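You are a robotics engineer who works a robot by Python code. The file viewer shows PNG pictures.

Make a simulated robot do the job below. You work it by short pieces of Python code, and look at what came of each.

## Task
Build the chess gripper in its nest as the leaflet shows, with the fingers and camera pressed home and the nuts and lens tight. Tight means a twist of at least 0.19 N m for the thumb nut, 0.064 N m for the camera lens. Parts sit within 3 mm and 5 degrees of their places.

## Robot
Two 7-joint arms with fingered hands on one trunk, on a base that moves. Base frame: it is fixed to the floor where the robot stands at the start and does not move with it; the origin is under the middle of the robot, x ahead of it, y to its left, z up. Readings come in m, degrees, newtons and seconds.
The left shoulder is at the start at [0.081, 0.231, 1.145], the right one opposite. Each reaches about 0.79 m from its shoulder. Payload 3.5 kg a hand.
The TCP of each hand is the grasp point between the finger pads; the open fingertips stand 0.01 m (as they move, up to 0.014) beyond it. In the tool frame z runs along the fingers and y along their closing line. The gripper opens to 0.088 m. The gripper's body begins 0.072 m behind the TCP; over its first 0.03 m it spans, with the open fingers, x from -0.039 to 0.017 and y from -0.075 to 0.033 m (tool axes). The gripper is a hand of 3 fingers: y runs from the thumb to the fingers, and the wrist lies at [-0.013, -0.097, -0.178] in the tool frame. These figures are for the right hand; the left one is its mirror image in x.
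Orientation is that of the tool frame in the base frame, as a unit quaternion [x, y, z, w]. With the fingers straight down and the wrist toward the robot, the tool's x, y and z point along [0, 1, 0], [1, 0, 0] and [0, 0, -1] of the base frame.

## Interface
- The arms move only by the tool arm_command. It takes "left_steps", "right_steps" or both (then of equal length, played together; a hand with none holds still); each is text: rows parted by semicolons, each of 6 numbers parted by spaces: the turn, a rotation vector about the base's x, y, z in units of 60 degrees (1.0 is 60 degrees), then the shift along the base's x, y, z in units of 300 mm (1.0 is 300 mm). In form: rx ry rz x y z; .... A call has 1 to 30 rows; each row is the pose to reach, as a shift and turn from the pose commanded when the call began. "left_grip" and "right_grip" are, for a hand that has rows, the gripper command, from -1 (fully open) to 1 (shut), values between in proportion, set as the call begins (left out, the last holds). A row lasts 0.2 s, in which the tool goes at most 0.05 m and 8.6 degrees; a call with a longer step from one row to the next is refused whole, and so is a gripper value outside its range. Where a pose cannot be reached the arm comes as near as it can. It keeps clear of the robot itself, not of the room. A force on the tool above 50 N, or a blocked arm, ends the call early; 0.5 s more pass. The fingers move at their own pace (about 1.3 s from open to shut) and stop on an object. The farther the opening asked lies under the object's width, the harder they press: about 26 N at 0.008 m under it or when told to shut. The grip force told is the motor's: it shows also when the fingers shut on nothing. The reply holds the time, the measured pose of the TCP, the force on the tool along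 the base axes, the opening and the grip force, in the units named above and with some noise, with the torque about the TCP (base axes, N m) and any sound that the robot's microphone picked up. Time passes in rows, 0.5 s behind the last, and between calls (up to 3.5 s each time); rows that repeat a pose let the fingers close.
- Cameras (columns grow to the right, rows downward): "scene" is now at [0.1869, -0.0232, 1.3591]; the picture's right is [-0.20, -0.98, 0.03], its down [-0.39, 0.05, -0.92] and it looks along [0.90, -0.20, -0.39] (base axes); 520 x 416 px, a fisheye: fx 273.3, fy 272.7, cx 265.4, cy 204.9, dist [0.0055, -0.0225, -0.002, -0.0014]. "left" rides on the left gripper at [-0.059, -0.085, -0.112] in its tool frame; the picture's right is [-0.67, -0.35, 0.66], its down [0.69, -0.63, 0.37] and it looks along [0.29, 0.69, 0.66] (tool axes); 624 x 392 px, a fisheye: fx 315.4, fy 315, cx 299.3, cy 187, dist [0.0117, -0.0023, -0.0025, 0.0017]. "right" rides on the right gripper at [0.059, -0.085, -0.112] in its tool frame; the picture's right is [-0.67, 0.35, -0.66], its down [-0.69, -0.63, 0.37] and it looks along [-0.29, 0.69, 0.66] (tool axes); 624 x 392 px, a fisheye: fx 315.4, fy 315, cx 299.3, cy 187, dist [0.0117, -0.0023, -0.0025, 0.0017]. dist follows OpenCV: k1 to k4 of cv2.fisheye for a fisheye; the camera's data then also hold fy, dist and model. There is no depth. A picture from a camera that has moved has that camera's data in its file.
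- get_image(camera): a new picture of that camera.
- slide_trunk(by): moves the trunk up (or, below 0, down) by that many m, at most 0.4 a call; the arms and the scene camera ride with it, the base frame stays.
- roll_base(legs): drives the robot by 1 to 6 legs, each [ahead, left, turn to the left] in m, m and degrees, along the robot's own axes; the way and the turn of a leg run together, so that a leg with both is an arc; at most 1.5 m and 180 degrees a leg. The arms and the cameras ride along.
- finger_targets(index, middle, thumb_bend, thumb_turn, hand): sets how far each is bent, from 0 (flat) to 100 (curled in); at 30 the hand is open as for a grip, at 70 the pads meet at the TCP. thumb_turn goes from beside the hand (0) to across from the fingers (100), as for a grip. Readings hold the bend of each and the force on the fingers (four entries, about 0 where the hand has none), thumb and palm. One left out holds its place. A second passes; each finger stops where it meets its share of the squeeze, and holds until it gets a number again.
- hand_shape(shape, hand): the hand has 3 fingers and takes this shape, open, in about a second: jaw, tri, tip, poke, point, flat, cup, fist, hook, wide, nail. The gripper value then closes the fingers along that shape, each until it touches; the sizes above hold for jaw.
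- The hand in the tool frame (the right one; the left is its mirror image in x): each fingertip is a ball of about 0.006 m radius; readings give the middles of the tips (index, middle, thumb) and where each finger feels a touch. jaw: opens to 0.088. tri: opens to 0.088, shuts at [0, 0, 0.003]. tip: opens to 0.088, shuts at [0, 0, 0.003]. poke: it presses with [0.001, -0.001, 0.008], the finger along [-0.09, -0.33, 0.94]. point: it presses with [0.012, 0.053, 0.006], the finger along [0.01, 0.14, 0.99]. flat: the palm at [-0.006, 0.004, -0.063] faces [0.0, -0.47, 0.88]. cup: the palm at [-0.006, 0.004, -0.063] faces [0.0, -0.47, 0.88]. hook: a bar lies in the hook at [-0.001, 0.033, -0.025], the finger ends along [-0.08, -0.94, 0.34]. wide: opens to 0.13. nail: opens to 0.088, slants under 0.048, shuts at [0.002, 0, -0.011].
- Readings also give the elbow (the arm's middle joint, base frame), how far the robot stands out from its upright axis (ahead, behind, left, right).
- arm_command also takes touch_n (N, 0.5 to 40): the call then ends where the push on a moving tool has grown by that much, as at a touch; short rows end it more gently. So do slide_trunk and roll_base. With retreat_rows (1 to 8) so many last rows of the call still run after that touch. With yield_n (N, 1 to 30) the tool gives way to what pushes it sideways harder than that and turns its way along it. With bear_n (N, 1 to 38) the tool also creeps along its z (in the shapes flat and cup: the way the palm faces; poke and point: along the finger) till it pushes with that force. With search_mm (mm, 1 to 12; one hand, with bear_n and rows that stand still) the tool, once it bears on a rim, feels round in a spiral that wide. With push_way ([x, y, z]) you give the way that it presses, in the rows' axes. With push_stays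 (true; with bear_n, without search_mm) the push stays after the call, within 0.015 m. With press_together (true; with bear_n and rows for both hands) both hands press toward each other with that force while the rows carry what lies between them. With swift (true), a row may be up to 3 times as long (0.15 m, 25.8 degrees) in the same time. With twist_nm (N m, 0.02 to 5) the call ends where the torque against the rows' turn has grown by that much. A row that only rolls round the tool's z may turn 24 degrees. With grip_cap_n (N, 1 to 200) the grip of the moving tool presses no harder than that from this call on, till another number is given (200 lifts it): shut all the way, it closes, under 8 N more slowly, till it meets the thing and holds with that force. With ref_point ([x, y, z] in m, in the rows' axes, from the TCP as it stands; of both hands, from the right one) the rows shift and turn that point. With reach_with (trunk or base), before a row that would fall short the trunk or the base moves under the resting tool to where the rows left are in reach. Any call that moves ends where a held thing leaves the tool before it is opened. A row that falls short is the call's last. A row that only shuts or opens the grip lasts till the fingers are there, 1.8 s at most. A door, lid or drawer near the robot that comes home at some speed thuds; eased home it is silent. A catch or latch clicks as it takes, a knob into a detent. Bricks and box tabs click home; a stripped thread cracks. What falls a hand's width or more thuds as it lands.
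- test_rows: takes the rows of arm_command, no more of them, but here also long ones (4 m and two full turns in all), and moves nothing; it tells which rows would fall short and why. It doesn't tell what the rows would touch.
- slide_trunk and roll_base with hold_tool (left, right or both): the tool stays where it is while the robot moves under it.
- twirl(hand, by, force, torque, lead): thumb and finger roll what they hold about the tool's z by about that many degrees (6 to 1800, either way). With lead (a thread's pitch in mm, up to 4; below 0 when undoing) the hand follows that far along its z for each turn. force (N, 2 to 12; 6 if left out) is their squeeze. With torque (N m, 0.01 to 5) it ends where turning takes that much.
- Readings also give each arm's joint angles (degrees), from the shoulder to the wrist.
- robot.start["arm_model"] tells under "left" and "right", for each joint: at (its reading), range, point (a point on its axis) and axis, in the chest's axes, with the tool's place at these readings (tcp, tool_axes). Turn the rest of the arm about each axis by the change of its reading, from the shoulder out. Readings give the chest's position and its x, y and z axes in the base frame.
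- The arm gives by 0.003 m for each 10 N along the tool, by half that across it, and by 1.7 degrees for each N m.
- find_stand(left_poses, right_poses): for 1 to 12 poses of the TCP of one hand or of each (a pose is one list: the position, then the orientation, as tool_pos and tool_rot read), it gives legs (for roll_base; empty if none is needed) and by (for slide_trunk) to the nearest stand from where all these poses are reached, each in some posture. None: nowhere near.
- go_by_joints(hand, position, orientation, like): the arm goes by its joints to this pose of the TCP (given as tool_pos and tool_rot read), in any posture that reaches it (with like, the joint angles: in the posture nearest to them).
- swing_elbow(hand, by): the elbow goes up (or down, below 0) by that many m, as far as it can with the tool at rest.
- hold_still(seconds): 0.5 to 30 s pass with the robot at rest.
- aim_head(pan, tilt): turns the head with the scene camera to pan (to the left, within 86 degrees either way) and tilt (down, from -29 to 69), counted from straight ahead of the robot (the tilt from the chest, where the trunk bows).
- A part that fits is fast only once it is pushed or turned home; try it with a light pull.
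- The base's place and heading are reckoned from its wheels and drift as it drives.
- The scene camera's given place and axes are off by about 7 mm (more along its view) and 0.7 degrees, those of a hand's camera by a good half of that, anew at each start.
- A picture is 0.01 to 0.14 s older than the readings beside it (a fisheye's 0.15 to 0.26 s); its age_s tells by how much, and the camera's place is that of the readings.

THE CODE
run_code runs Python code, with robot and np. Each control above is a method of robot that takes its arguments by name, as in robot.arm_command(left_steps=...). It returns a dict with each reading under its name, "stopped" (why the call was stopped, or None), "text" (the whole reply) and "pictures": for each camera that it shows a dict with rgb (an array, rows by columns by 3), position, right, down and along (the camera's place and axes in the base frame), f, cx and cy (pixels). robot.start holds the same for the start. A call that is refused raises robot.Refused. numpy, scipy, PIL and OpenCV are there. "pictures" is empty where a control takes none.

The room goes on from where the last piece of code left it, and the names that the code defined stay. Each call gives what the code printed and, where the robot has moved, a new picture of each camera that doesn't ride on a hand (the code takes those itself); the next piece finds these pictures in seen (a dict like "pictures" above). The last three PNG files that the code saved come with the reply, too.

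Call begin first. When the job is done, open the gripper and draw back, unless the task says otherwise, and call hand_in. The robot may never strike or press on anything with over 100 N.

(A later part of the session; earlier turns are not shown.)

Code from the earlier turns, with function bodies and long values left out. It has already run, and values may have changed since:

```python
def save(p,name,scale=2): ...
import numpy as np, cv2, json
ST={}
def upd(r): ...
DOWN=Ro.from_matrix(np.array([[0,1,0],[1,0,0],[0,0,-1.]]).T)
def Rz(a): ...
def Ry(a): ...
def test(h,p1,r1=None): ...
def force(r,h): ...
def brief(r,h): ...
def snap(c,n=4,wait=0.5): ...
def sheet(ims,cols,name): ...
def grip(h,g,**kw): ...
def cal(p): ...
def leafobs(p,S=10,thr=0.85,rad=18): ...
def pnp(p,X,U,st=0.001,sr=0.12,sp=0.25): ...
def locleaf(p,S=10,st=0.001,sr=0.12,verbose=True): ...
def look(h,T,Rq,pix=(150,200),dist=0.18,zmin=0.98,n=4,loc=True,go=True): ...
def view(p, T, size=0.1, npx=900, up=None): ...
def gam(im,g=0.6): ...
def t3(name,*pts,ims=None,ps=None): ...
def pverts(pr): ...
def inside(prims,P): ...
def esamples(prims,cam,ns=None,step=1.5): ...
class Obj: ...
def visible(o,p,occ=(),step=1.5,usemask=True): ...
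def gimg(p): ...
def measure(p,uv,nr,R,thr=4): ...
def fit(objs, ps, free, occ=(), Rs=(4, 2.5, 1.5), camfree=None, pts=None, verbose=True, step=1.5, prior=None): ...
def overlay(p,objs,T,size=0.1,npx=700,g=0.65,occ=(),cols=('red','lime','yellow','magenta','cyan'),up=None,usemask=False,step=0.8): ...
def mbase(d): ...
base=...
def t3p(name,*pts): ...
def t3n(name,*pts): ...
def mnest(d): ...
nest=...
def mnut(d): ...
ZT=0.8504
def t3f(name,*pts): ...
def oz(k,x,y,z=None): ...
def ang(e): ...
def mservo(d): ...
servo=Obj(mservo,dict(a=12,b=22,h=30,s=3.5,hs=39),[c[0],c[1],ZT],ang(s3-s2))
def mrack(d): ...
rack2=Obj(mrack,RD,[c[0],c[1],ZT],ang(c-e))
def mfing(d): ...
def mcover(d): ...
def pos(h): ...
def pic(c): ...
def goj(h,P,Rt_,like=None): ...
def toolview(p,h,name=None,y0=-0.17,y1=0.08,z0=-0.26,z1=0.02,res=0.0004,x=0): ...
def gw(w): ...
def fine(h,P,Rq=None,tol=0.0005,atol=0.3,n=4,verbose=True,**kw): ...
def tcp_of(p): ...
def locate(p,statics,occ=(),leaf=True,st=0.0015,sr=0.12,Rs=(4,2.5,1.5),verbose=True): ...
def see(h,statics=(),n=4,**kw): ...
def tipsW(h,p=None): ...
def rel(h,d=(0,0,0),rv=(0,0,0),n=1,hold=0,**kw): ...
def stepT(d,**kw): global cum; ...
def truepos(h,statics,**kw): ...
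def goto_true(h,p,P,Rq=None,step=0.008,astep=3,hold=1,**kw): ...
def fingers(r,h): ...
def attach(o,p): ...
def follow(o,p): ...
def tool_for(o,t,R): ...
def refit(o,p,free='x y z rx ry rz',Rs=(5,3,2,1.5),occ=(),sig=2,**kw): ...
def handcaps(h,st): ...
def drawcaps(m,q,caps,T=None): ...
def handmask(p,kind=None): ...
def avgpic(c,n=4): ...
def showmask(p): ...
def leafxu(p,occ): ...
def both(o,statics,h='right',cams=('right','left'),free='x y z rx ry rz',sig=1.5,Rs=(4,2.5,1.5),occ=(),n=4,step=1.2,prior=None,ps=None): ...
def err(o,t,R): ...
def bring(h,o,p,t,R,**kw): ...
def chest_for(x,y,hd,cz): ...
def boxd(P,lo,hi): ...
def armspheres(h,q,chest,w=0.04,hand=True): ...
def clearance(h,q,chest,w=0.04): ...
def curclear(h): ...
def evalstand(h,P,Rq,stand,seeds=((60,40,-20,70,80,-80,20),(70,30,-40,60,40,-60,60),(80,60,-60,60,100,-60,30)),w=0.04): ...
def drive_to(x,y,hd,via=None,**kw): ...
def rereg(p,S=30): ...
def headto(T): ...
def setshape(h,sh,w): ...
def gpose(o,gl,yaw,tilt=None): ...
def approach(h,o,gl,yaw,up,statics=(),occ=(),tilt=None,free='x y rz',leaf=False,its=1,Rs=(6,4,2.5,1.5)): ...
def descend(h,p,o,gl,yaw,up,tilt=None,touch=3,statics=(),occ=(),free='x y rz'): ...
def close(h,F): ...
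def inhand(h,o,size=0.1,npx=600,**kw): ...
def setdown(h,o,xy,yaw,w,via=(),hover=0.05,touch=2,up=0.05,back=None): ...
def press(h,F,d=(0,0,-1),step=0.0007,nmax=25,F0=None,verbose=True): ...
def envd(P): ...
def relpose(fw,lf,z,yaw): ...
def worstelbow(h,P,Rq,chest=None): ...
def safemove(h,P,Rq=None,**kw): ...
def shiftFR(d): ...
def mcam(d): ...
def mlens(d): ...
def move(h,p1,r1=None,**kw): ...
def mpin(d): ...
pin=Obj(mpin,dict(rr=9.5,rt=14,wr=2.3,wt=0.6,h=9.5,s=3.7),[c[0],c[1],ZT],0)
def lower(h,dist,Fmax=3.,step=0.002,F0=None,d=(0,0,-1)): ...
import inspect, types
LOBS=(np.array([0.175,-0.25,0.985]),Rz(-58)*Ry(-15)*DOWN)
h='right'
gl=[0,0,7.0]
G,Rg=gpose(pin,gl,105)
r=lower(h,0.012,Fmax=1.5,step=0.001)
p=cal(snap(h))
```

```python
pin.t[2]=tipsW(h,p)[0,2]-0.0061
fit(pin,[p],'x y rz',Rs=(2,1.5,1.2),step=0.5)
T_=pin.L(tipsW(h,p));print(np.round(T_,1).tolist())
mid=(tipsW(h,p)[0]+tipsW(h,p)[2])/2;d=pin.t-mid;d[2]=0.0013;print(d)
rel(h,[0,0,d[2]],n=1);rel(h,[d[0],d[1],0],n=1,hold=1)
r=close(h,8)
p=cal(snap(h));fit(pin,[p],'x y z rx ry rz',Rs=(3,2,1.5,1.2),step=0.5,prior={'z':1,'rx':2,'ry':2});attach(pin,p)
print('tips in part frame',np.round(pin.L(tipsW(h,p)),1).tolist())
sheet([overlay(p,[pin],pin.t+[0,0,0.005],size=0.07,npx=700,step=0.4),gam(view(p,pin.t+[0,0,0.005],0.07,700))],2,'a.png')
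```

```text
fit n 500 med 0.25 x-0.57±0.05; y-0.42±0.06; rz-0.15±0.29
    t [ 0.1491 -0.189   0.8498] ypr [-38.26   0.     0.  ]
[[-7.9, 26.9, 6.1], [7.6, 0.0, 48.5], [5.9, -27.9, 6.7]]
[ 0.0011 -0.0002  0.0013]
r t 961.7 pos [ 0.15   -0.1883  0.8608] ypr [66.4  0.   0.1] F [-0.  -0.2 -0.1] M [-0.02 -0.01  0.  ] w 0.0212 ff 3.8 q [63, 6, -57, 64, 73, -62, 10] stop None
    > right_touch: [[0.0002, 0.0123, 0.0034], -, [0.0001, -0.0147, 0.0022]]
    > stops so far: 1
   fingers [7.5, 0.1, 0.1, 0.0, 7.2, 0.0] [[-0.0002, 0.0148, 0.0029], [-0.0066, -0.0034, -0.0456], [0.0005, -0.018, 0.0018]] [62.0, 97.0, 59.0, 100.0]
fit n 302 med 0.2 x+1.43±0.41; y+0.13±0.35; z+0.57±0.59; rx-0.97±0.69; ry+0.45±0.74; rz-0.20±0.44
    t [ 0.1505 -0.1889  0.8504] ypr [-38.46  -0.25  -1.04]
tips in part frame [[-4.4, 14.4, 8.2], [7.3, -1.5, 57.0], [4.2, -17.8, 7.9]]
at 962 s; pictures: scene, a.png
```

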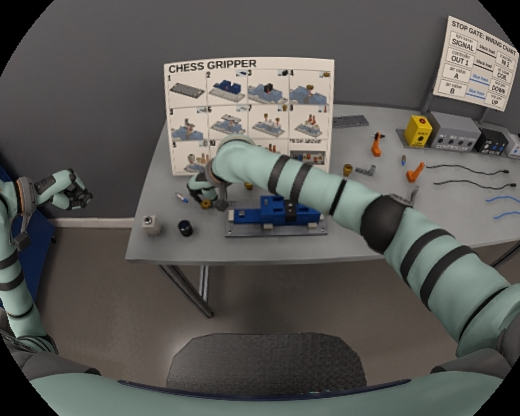

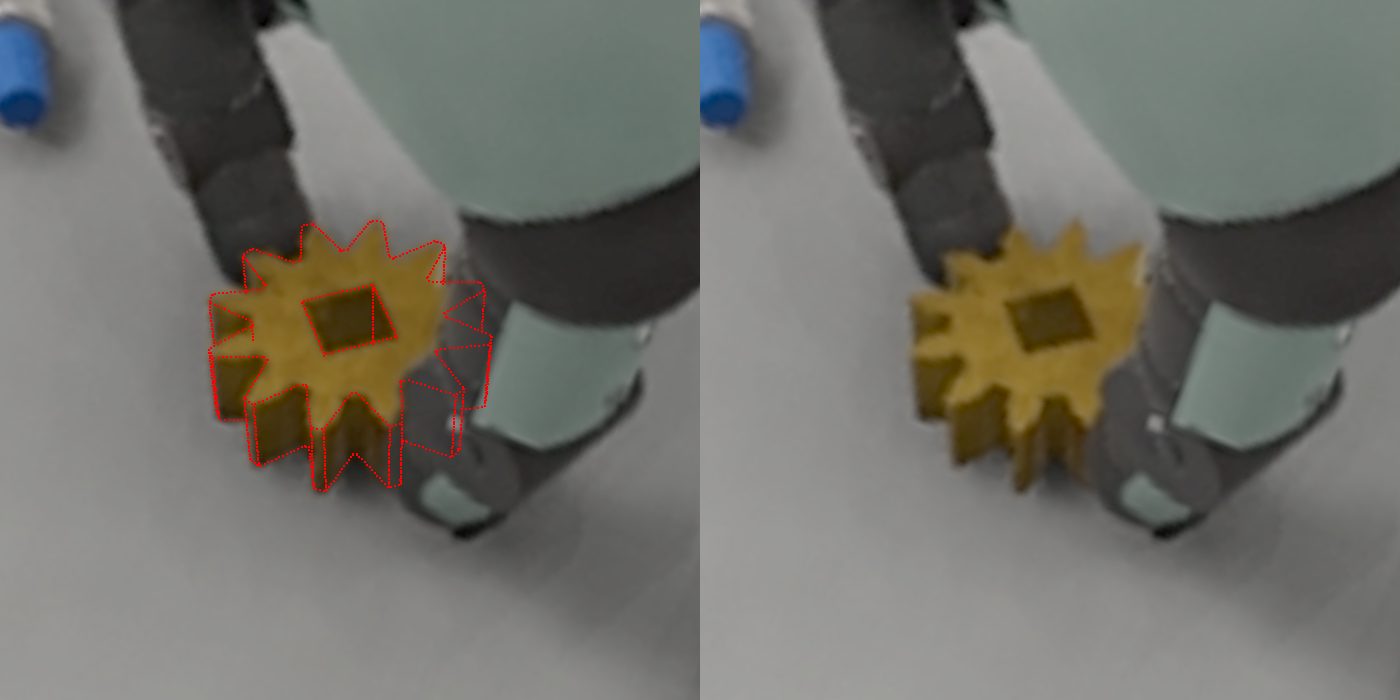

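```python
r=rel(h,[0,0,0.015],n=4,hold=2);brief(r,h);fingers(r,h)
p=inhand(h,pin)
r=upd(robot.hold_still(seconds=3))
p=inhand(h,pin)
print('tips in part frame',np.round(pin.L(tipsW(h,p)),1).tolist())
sheet([overlay(p,[pin],pin.t+[0,0,0.005],size=0.07,npx=700,step=0.4),gam(view(p,pin.t+[0,0,0.005],0.07,700))],2,'a.png')
```

```text
r t 963.5 pos [ 0.15   -0.1884  0.8745] ypr [66.4  0.   0. ] F [ 0.2  0.1 -0.4] M [0.03 0.   0.01] w 0.021 ff 3.5 q [64, 6, -56, 66, 73, -64, 12] stop None
    > right_touch: [[0.0006, 0.0126, 0.0035], -, [0.0, -0.0156, 0.0021]]
    > stops so far: 1
   fingers [4.6, 0.0, 0.0, 0.0, 4.4, 0.1] [[-0.0002, 0.0148, 0.0029], [-0.0074, -0.0027, -0.0462], [-0.0002, -0.0186, 0.0026]] [61.0, 99.0, 59.0, 100.0]
fit n 185 med 0.23 x-0.03±0.58; y-0.16±0.48; z+0.05±0.88; rx-0.52±0.94; ry+0.30±1.09; rz+0.06±0.63
    t [ 0.1514 -0.1899  0.8642] ypr [-38.44  -0.45  -1.61]
   moved in hand mm [-0.  -0.2 -0. ] deg [ 0.6  0.1 -0.1]
fit n 185 med 0.25 x+0.05±0.58; y+0.02±0.48; z-0.07±0.87; rx-0.24±0.93; ry+0.09±1.09; rz+0.01±0.64
    t [ 0.1514 -0.1899  0.8641] ypr [-38.43  -0.53  -1.86]
   moved in hand mm [-0.   0.   0.1] deg [ 0.3 -0.  -0. ]
tips in part frame [[-4.5, 14.4, 8.5], [7.4, -2.3, 56.9], [4.1, -17.8, 7.6]]
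at 968 s; pictures: scene, a.png
```

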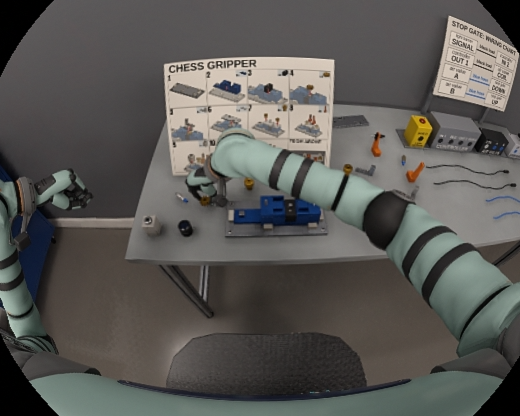

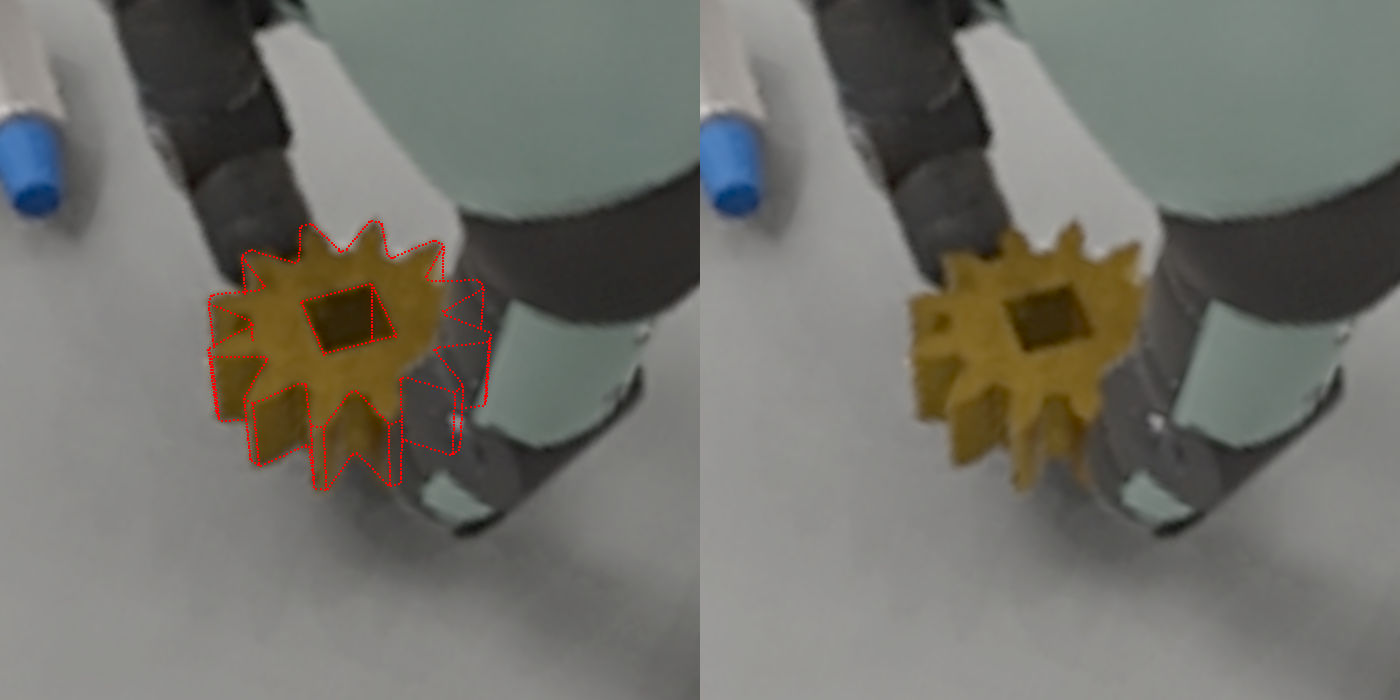

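```python
PT=servo.W([0,0,27.3]);PR=Rz(-89.86)
t,R=tool_for(pin,PT,PR);print(t,R.as_euler('ZYX',degrees=True))
r=move(h,[0.145,-0.20,0.955],None,step=0.015)
r=move(h,t+[0,0,0.05],R,step=0.02,astep=4);fingers(r,h)
r=move(h,t+[0,0,0.022],R,step=0.008,touch_n=4)
r=move('left',[0.10,-0.13,1.04],Rz(-50)*Ry(-15)*DOWN,step=0.02,astep=4,quiet=True)
r=move('left',LOBS[0],LOBS[1],step=0.02,astep=4)
ps=both(pin,[nest,base,servo],step=0.6,Rs=(3,2,1.5));err(pin,PT,PR)
sheet([overlay(p,[pin,servo,base],PT+[0,0,0.015],size=0.08,npx=700,step=0.5) for p in ps],2,'a.png')
```

```text
[ 0.1085 -0.387   0.9091] [105.0413  -0.0131 178.0222]
r t 969.1 pos [ 0.1462 -0.2013  0.9562] ypr [66.4  0.   0. ] F [0.  0.  0.1] M [0.   0.01 0.  ] w 0.0211 ff 3.6 q [70, 12, -54, 77, 80, -75, 23] stop None
    > right_touch: [[0.0002, 0.0131, 0.0035], -, [0.0006, -0.015, 0.0021]]
    > stops so far: 1
   err mm [ 1.2 -1.3  1.2] deg 0.11
r t 972.2 pos [ 0.1072 -0.3854  0.9599] ypr [15.6 -1.9  0.1] F [ 0.1  0.9 -0.1] M [-0.05  0.01  0.02] w 0.02 ff 3.4 q [54, 38, -52, 120, 65, -106, 95] stop None
    > right_touch: [[0.0004, 0.0135, 0.0025], -, [-0.0003, -0.0145, 0.0026]]
    > stops so far: 1
   err mm [-1.2  1.7  0.8] deg 0.57
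   fingers [4.9, 0.0, 0.0, 0.0, 4.2, 0.0] [[-0.0001, 0.0162, 0.0044], [-0.0066, -0.0033, -0.0462], [0.0002, -0.0174, 0.0029]] [60.0, 98.0, 60.0, 100.0]
r t 973.7 pos [ 0.1089 -0.387   0.9301] ypr [15.1 -1.8 -0.3] F [ 0.4 -0.5 -0.7] M [ 0.01  0.01 -0.01] w 0.02 ff 3.6 q [51, 37, -54, 118, 59, -102, 92] stop None
    > right_touch: [[-0.0002, 0.013, 0.0034], -, [-0.0004, -0.0146, 0.0033]]
    > stops so far: 1
   err mm [ 0.4  0.  -1. ] deg 0.38
l t 977.8 pos [ 0.1741 -0.2501  0.9824] ypr [-57.9 -15.1  -0.1] F [ 1.2 -0.7  0.5] M [-0.01 -0.01 -0.01] w 0.0002 ff 0.0 q [35, 12, -3, 103, 81, -104, 5] stop None
    > right_touch: [[-0.0006, 0.0129, 0.0024], -, [-0.0008, -0.0139, 0.0036]]
    > stops so far: 1
   err mm [-0.9 -0.1 -2.6] deg 0.13
loc right leaf 65 dP [0.8 0.6 0.8] dR [-0.05 -0.12 -0.15]
loc left leaf 74 dP [-1.5 -0.7 -0.1] dR [-0.01 -0.05 -0.04]
fit n 8505 med 0.39 x-0.68±0.15; y-0.12±0.11; z+1.11±0.13; rx-0.67±0.65; ry-0.38±0.79; rz-0.04±0.46
    t [ 0.1094 -0.3896  0.9203] ypr [-89.97  -0.83   0.34]
    cam [[-0.0, 0.0, 0.0], [-0.1, -0.0, -0.3]]
to target mm [ -0.9   1.7 -22.1] deg [0.83 0.34 0.11]
at 978 s; pictures: scene, a.png
```

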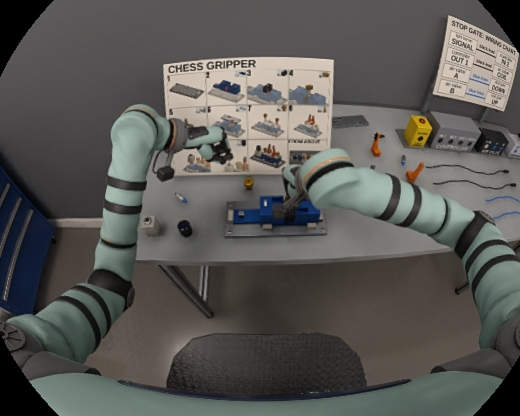

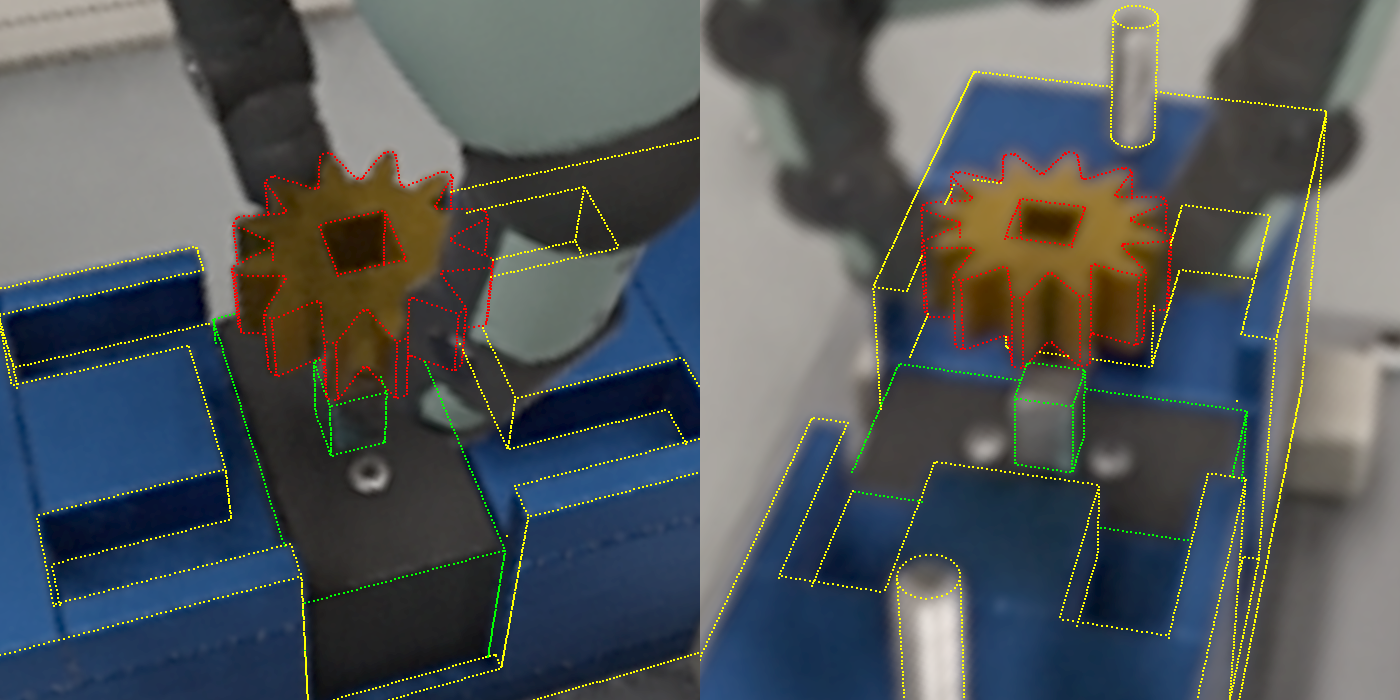

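```python
ims=[overlay(p,[servo],PT+[0,0,0.005],size=0.03,npx=500,step=0.5,occ=[pin,base]) for p in ps]
bring(h,pin,ps[0],PT+[0,0,0.0135],PR,astep=1,step=0.004,touch_n=4)
ps=both(pin,[nest,base,servo],step=0.6,Rs=(3,2,1.5));err(pin,PT,PR)
sheet(ims+[overlay(p,[pin,servo],PT+[0,0,0.012],size=0.045,npx=500,step=0.5,occ=[base]) for p in ps],2,'a.png')
```

```text
loc right leaf 63 dP [ 1.5 -0.1  0. ] dR [-0.04  0.01 -0.07]
loc left leaf 74 dP [-1.  -0.9 -0.2] dR [-0.03 -0.06 -0.04]
fit n 8120 med 0.41 x+0.14±0.16; y+0.05±0.12; z-0.05±0.14; rx-0.27±0.64; ry-0.41±0.84; rz-0.54±0.45
    t [ 0.1079 -0.3871  0.9127] ypr [-90.5   -0.11   0.64]
    cam [[-0.0, 0.0, 0.0], [-0.1, -0.1, -0.3]]
to target mm [  0.6  -0.8 -14.5] deg [0.11 0.64 0.64]
at 980 s; pictures: scene, a.png
```

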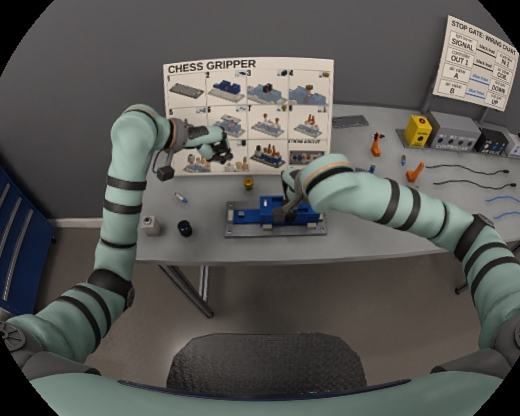

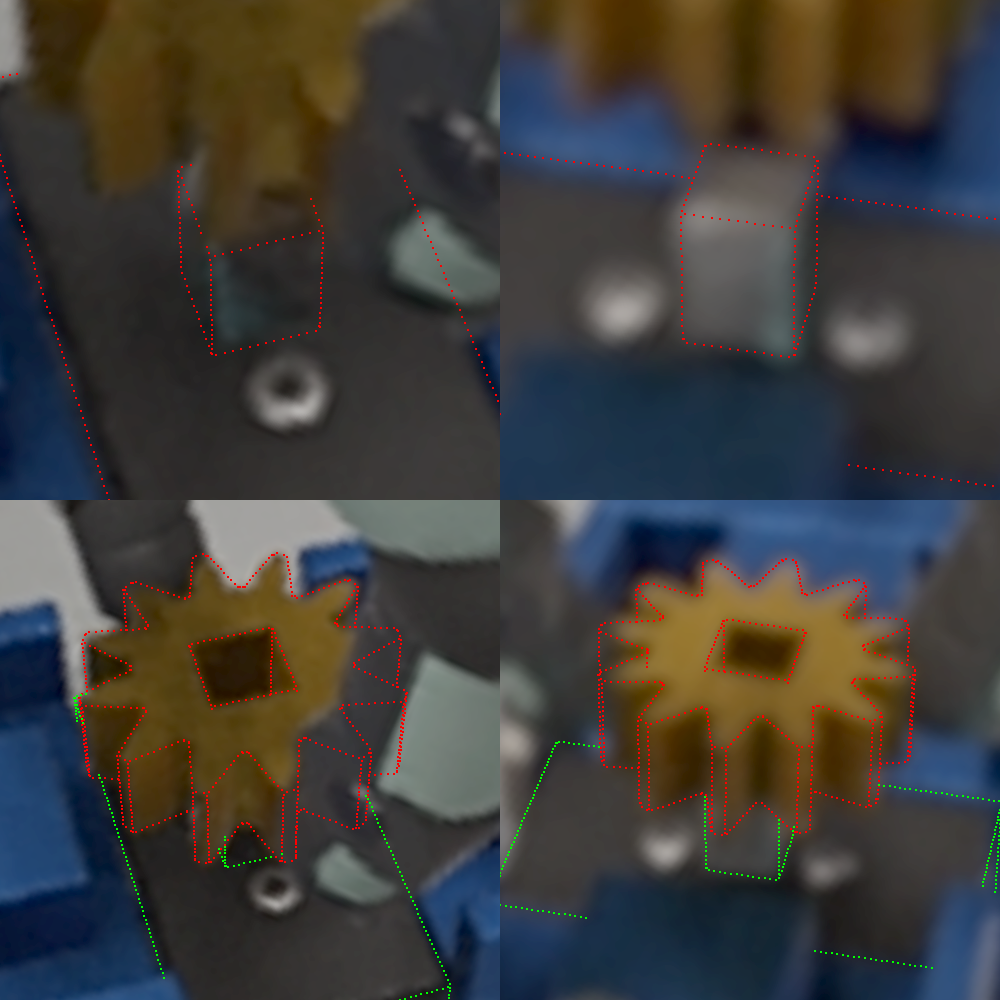

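```python
for i in range(3):
    bring(h,pin,ps[0],PT+[0,0,0.012],PR,astep=1,step=0.004)
    ps=both(pin,[nest,base,servo],step=0.6,Rs=(3,2,1.5));err(pin,PT,PR)
    if np.linalg.norm((pin.t-PT)[:2])<0.0004: break
r=lower(h,(pin.t-PT)[2]+0.001,Fmax=2.0,step=0.001);brief(r,h)
ps=both(pin,[nest,base,servo],step=0.6,Rs=(3,2,1.5));err(pin,PT,PR)
sheet([overlay(p,[pin,servo],PT+[0,0,0.008],size=0.06,npx=700,step=0.5,occ=[base]) for p in ps],2,'a.png')
```

```text
loc right leaf 63 dP [ 1.4 -0.2 -0.2] dR [-0.09 -0.05 -0.09]
loc left leaf 74 dP [-1.  -0.9 -0.2] dR [-0.04 -0.05 -0.04]
fit n 8075 med 0.42 x-0.01±0.17; y-0.03±0.13; z+0.05±0.14; rx-0.41±0.63; ry-0.25±0.85; rz-0.17±0.43
    t [ 0.109  -0.3874  0.9103] ypr [-90.16  -0.5    0.34]
    cam [[-0.0, 0.1, 0.0], [-0.1, -0.1, -0.3]]
to target mm [ -0.5  -0.5 -12.1] deg [0.5  0.34 0.3 ]
loc right leaf 61 dP [ 1.2 -0.5  0.5] dR [-0.06 -0.08 -0.1 ]
loc left leaf 74 dP [-1.  -1.  -0.1] dR [-0.02 -0.05 -0.02]
fit n 8061 med 0.41 x-0.10±0.17; y-0.01±0.13; z+0.14±0.15; rx+0.08±0.63; ry+0.15±0.86; rz+0.19±0.43
    t [ 0.1088 -0.3883  0.9101] ypr [-89.95   0.1   -0.36]
    cam [[-0.0, 0.0, 0.0], [-0.1, -0.2, -0.2]]
to target mm [ -0.3   0.4 -11.9] deg [-0.1  -0.36  0.09]
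loc right leaf 61 dP [ 0.7 -0.8 -0.3] dR [ 0.01 -0.11 -0.07]
loc left leaf 74 dP [-1.  -1.  -0.1] dR [-0.02 -0.05 -0.02]
fit n 8075 med 0.41 x+0.07±0.17; y-0.00±0.13; z-0.03±0.15; rx-0.04±0.65; ry-0.22±0.85; rz-0.02±0.45
    t [ 0.1092 -0.3884  0.9105] ypr [-89.47   0.06   0.3 ]
    cam [[-0.0, 0.0, -0.0], [-0.1, -0.1, -0.2]]
to target mm [ -0.7   0.5 -12.3] deg [-0.06  0.3  -0.39]
lower 13.3 mm [[-0.2, 0.5, 0.2], [-0.2, 0.3, -0.1], [0.0, 0.2, 0.6], [0.1, -0.1, 0.6], [0.5, 0.3, 0.2], [0.7, 0.9, 0.0], [0.3, 0.6, 0.2], [-0.2, 0.0, -0.6], [-0.3, 0.4, -0.5], [-0.0, 0.2, -0.1], [0.5, 0.5, -0.1], [-0.0, 0.5, -0.2], [-0.4, 0.6, 0.7], [0.4, -0.5, 3.9]]
r t 995.2 pos [ 0.1086 -0.3882  0.9076] ypr [16.1 -1.4  1.6] F [ 0.6 -0.7  3.7] M [ 0.03  0.07 -0.02] w 0.0194 ff 7.8 q [49, 37, -55, 116, 55, -96, 89] stop None
    > right_touch: [[0.0002, 0.0117, 0.0042], -, [0.0009, -0.0159, 0.0038]]
    > stops so far: 1
loc right leaf 57 dP [ 1.3 -0.  -0.3] dR [-0.01 -0.   -0.08]
loc left leaf 74 dP [-1.  -0.9 -0. ] dR [-0.02 -0.04 -0.03]
fit n 7697 med 0.43 x-0.33±0.19; y-0.25±0.16; z+0.51±0.16; rx-1.12±0.64; ry-0.57±0.90; rz-0.04±0.47
    t [ 0.1084 -0.3882  0.899 ] ypr [-89.5   -1.06   0.83]
    cam [[-0.0, 0.1, 0.0], [-0.1, -0.2, -0.2]]
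to target mm [ 0.1  0.3 -0.8] deg [ 1.06  0.84 -0.37]
at 996 s; pictures: scene, a.png
```

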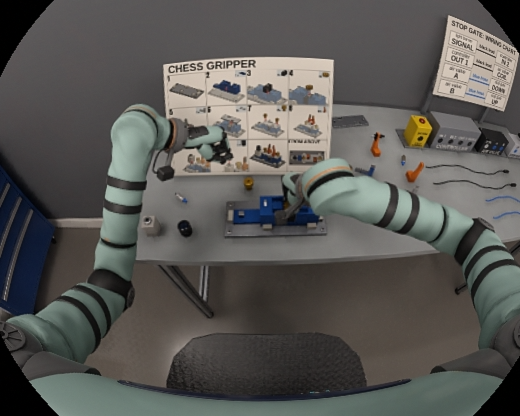

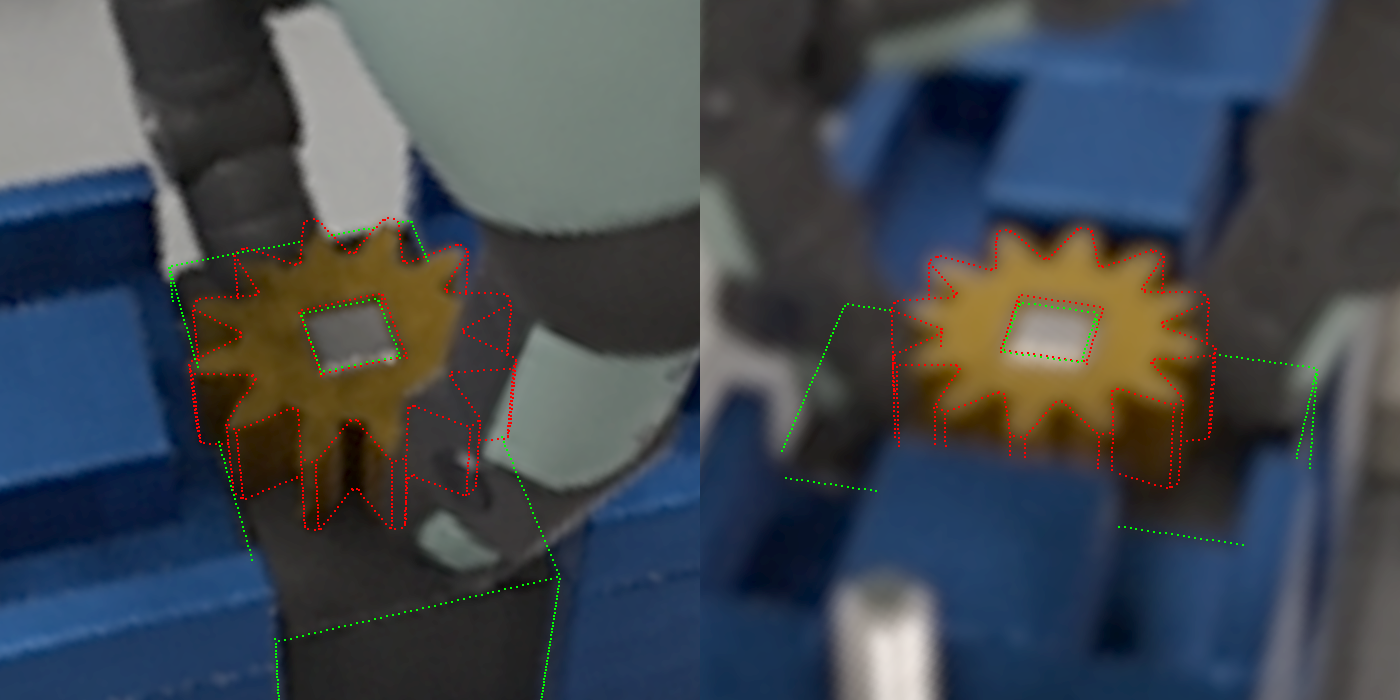

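```python
rel(h,[0,0,0.0008],n=1)
r=grip(h,gw(0.030),grip_cap_n=200);brief(r,h);fingers(r,h)
r=rel(h,[0,0,0.012],n=6,touch_n=4);brief(r,h)
r=rel(h,[0,0,0.035],n=5,touch_n=5);brief(r,h)
ps=[see(c,[nest,base,servo],occ=[pin]) for c in ('right','left')]
ps=fit([pin,servo,nest,base],ps,['x y z rx ry rz','','',''],Rs=(3,2,1.5),step=0.6,camfree=(0.001,0.1),pts=[leafxu(p,[servo,nest,base,pin]) for p in ps])
err(pin,PT,PR);print(base.L(pin.W([0,0,9.5])))
sheet([overlay(p,[pin,servo],PT+[0,0,0.005],size=0.07,npx=700,occ=[base]) for p in ps],2,'a.png')
```

```text
r t 997.4 pos [ 0.1085 -0.3851  0.9082] ypr [16.  -1.5  1.5] F [ 0.3 -0.6  1.2] M [ 0.    0.01 -0.02] w 0.0313 ff 0.1 q [49, 37, -55, 116, 55, -96, 89] stop None
    > right_touch: [[0.0042, 0.0232, 0.0017], -, [-0.0064, -0.0277, -0.0012]]
    > stops so far: 1
   fingers [0.6, 0.1, 0.0, 0.0, 0.3, 0.0] [[-0.0003, 0.0201, 0.0031], [-0.0067, -0.0019, -0.0495], [0.0007, -0.0261, 0.0015]] [57.0, 100.0, 53.0, 100.0]
r t 999.1 pos [ 0.1088 -0.3872  0.9178] ypr [16.  -1.5  1.5] F [ 0.   0.2 -0.4] M [-0.02 -0.01 -0.02] w 0.0289 ff 0.0 q [49, 37, -54, 117, 57, -98, 90] stop None
    > stops so far: 1
r t 1000.9 pos [ 0.1083 -0.3854  0.955 ] ypr [16.  -1.5  1.5] F [ 0.  -0.3  1. ] M [ 0.03 -0.02  0.  ] w 0.029 ff 0.1 q [53, 38, -52, 120, 64, -103, 93] stop None
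    > stops so far: 1
loc right leaf 74 dP [ 1.7  0.6 -0.8] dR [-0.05 -0.11 -0.13]
loc left leaf 74 dP [-1.  -1.   0.1] dR [-0.02  0.   -0.03]
fit n 9530 med 0.4 x-0.01±0.12; y+0.46±0.11; z+0.25±0.12; rx-0.07±0.53; ry+0.30±0.53; rz+0.38±0.29
    t [ 0.1084 -0.3878  0.8993] ypr [-89.11  -1.12   0.53]
    cam [[0.0, 0.0, 0.0], [0.0, -0.1, -0.1]]
to target mm [ 0.1 -0.1 -1.1] deg [ 1.12  0.54 -0.75]
[-0.3197 -0.2152 -0.3657]
at 1002 s; pictures: scene, a.png
```

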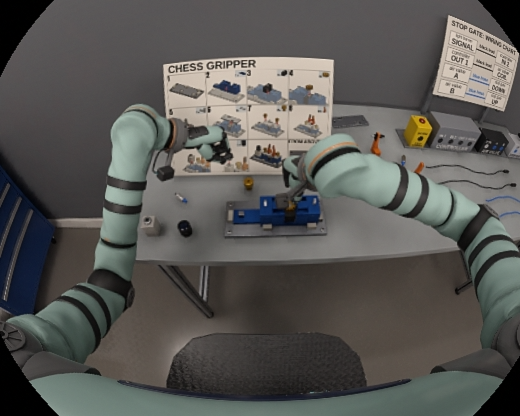

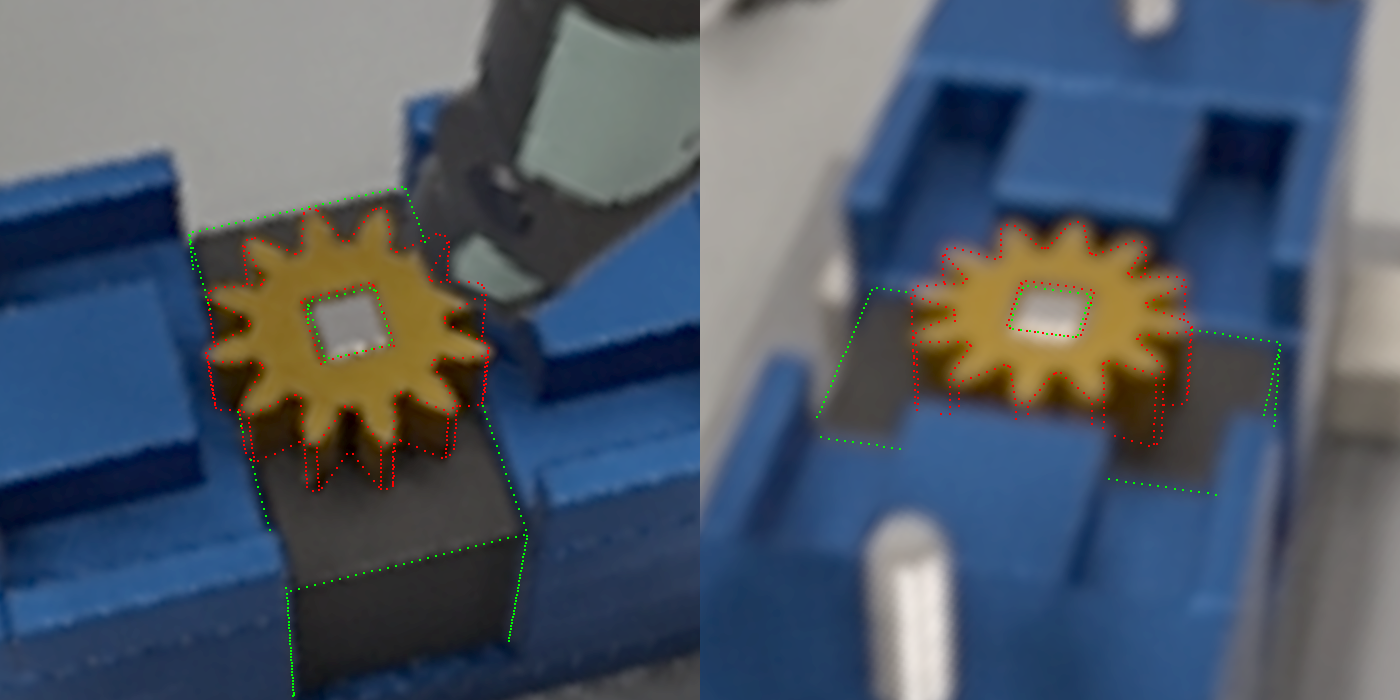

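```python
pin.t=np.array([0.1085,-0.3879,0.8991]);pin.R=Rz(-89.3)
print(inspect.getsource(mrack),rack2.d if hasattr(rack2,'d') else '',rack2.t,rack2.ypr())
LOBS2=(np.array([0.175,-0.20,0.985]),Rz(-58)*Ry(-15)*DOWN)
move('left',LOBS2[0],LOBS2[1],quiet=True,step=0.02)
gl=[0,0,24]
G,Rg=gpose(rack2,gl,180);print(G,test(h,G,Rg))
move(h,[0.12,-0.45,0.985],Rz(35)*DOWN,step=0.02,astep=4,quiet=True)
grip(h,gw(0.032))
move(h,[0.22,-0.60,0.965],Rg,step=0.02,astep=4)
p=approach(h,rack2,gl,180,0.035,leaf=True)
sheet([overlay(p,[rack2],rack2.W([-15,0,15]),size=0.09,npx=700),gam(view(p,rack2.W([-15,0,15]),0.09,700))],2,'a.png');save(p,'b.png',2)
```

```text
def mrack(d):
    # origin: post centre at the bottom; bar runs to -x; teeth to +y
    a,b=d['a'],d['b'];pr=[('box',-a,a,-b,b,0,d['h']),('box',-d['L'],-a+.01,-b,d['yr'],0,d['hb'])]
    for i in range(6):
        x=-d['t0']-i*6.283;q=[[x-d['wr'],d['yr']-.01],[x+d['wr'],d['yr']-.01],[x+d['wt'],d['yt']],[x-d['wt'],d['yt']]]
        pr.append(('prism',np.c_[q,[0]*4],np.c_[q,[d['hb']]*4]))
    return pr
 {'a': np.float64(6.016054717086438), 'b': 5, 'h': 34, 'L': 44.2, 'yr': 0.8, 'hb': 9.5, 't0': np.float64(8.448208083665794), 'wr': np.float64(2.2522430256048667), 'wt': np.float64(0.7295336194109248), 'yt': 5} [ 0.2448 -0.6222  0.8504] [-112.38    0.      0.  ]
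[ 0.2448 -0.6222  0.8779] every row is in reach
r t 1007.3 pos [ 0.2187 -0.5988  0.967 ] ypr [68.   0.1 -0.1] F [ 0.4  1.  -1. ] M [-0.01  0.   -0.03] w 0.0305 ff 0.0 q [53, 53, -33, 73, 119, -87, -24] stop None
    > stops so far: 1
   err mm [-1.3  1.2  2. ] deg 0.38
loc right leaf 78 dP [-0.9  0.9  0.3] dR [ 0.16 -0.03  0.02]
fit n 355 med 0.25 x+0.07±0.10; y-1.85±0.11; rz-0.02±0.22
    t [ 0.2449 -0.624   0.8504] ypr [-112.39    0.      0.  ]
at 1009 s; pictures: scene, a.png, b.png
```

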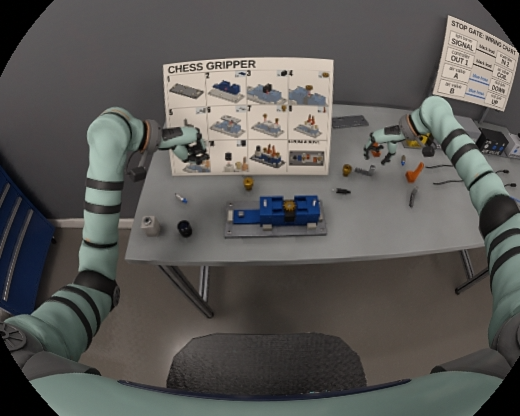

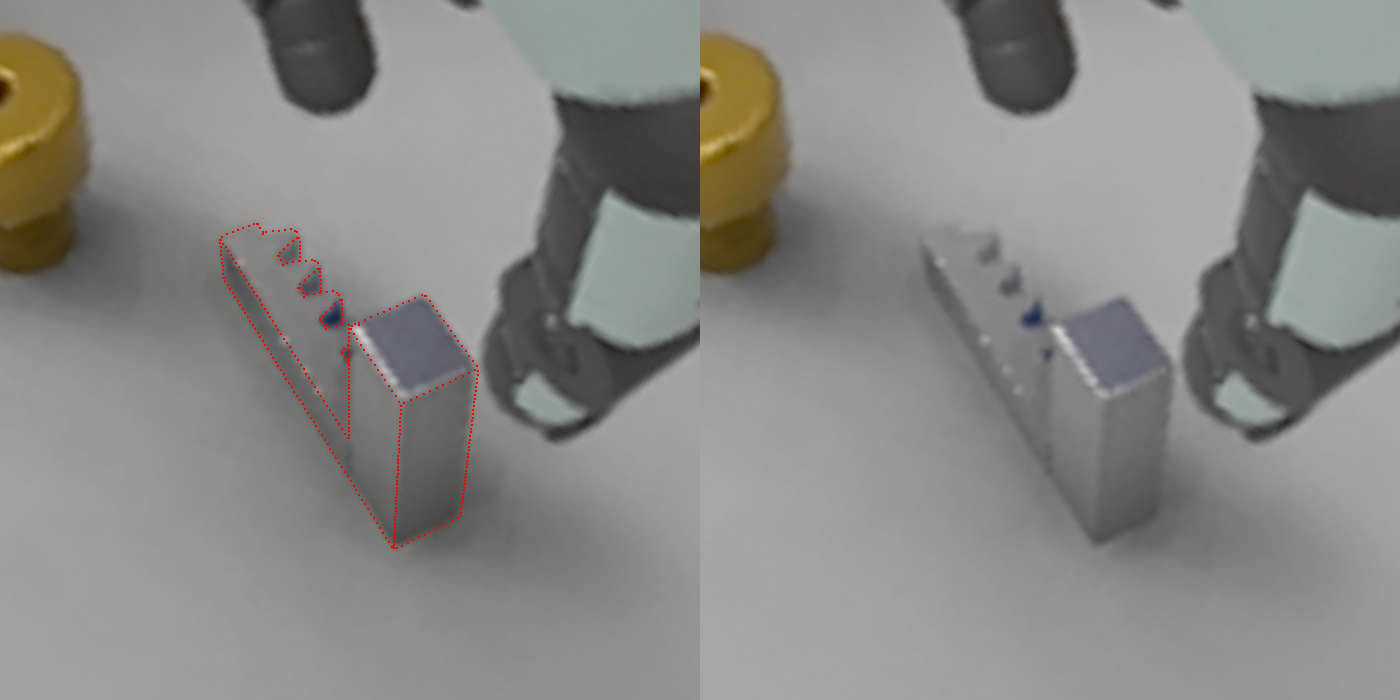

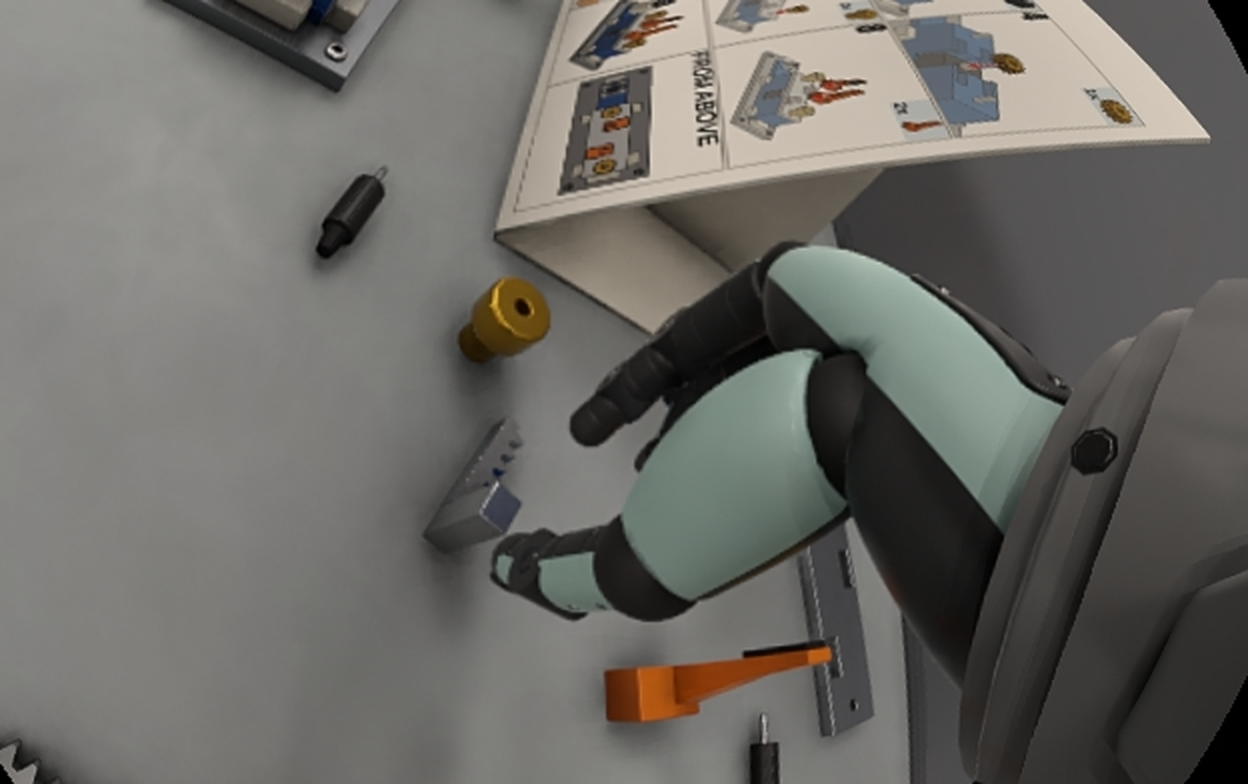

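```python
def centre(h,o,gl,p,zfix=True):
    T_=tipsW(h,p);mid=(T_[0]+T_[2])/2;d=o.W(gl)-mid
    print('centre by mm',np.round(d*1000,1))
    if np.linalg.norm(d)>0.0005: rel(h,d,n=int(np.linalg.norm(d)/0.003)+1,hold=1)
p=descend(h,p,rack2,gl,180,0.022,touch=4)
centre(h,rack2,gl,p)
p=cal(snap(h));fit(rack2,[p],'x y rz',Rs=(3,2,1.5),step=0.6);print('tips in part frame',np.round(rack2.L(tipsW(h,p)),1).tolist())
sheet([overlay(p,[rack2],rack2.W([-15,0,15]),size=0.09,npx=700),gam(view(p,rack2.W([-15,0,15]),0.09,700))],2,'a.png')
```

```text
fit n 330 med 0.23 x-0.07±0.10; y-0.42±0.11; rz+0.05±0.23
    t [ 0.2448 -0.6244  0.8504] ypr [-112.35    0.      0.  ]
r t 1011.9 pos [ 0.2442 -0.6245  0.8792] ypr [67.6 -0.1  0.4] F [ 0.1 -0.2  0.2] M [0.01 0.01 0.03] w 0.0305 ff 0.0 q [52, 43, -32, 52, 116, -84, -42] stop None
    > stops so far: 1
fit n 233 med 0.2 x+0.53±0.11; y+0.04±0.11; rz+0.09±0.26
    t [ 0.2453 -0.6244  0.8504] ypr [-112.25    0.      0.  ]
tips in part frame [[-22.2, -1.4, 26.5], [3.2, 6.4, 70.3], [23.6, -1.8, 27.2]]
centre by mm [ 1.7  0.  -2.8]
fit n 297 med 0.28 x+0.28±0.10; y+0.10±0.10; rz+0.21±0.26
    t [ 0.2456 -0.6243  0.8504] ypr [-112.04    0.      0.  ]
tips in part frame [[-22.7, -0.5, 23.4], [2.7, 7.2, 67.1], [23.1, -1.1, 24.0]]
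at 1014 s; pictures: scene, a.png
```

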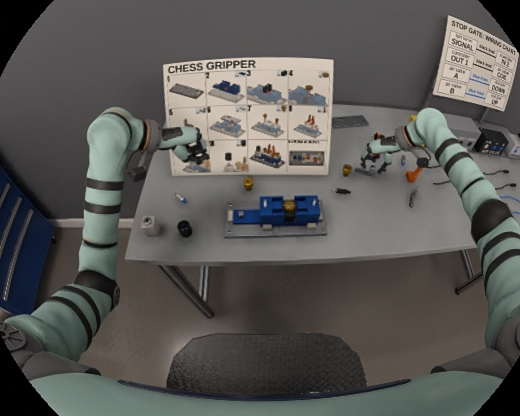

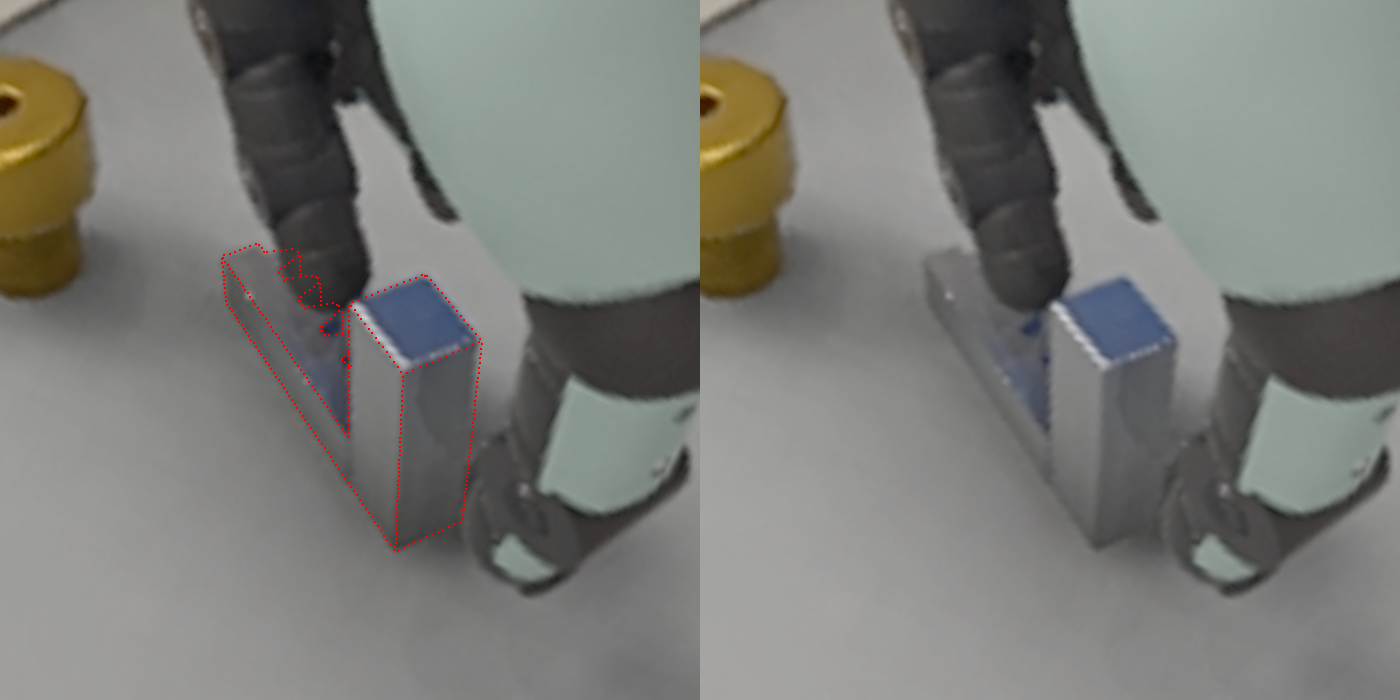

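```python
attach(rack2,p)
grip(h,gw(0.018))
r=close(h,12)
p=inhand(h,rack2,free='x y rz')
r=rel(h,[0,0,0.012],n=4,hold=2);brief(r,h);fingers(r,h)
p=inhand(h,rack2)
r=upd(robot.hold_still(seconds=3));print(force(r,h))
p=inhand(h,rack2)
print('tips in part frame',np.round(rack2.L(tipsW(h,p)),1).tolist())
sheet([overlay(p,[rack2],rack2.W([-15,0,15]),size=0.09,npx=700),gam(view(p,rack2.W([-15,0,15]),0.09,700))],2,'a.png')
```

```text
r t 1016.5 pos [ 0.2453 -0.6228  0.8761] ypr [67.5 -0.1  0.4] F [-0.1 -0.1 -0.2] M [ 0.07 -0.02 -0.01] w 0.0092 ff 12.2 q [53, 43, -32, 51, 115, -84, -43] stop None
    > right_touch: [[0.0006, 0.0059, 0.0028], -, [0.0005, -0.0057, 0.0026]]
    > stops so far: 1
   fingers [10.8, 0.1, 0.0, 0.1, 10.7, 0.1] [[0.0, 0.0085, 0.0028], [-0.0063, -0.0029, -0.0449], [0.0003, -0.0095, 0.0017]] [67.0, 97.0, 66.0, 100.0]
fit n 162 med 0.21 x+0.04±0.19; y+0.44±0.19; rz+1.99±0.36
    t [ 0.2457 -0.6238  0.8503] ypr [-110.04    0.01    0.01]
   moved in hand mm [0.1 0.4 0. ] deg [ 0.  0. -2.]
r t 1018.7 pos [ 0.2455 -0.6232  0.889 ] ypr [67.5 -0.1  0.4] F [ 0.   0.  -0.4] M [-0.02  0.    0.02] w 0.0088 ff 11.8 q [53, 44, -32, 52, 116, -85, -41] stop None
    > right_touch: [[0.0013, 0.006, 0.0029], -, [0.0002, -0.006, 0.0015]]
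    > stops so far: 1
   fingers [10.7, 0.0, 0.0, 0.0, 10.6, 0.0] [[0.0, 0.0085, 0.0028], [-0.007, -0.0021, -0.0489], [0.0003, -0.0095, 0.0017]] [67.0, 100.0, 66.0, 100.0]
fit n 115 med 0.15 x+0.24±0.90; y-0.13±0.76; z-0.32±1.40; rx-0.86±0.99; ry+0.03±1.28; rz+0.16±0.42
    t [ 0.2472 -0.6227  0.8611] ypr [-109.97   -0.82    0.22]
   moved in hand mm [-0.3 -0.   0.3] deg [ 0.8 -0.3 -0.2]
[ 0.1412  0.1499 -0.48  ]
fit n 113 med 0.14 x-0.26±0.88; y+0.29±0.75; z-0.38±1.37; rx-0.27±0.90; ry-0.02±1.23; rz-2.29±0.45
    t [ 0.2469 -0.6223  0.8609] ypr [-112.26   -1.06    0.33]
   moved in hand mm [0.3 0.2 0.4] deg [ 0.2 -0.1  2.3]
tips in part frame [[-7.5, 0.1, 24.9], [4.1, 7.7, 76.3], [11.2, -0.4, 25.4]]
at 1023 s; pictures: scene, a.png
```

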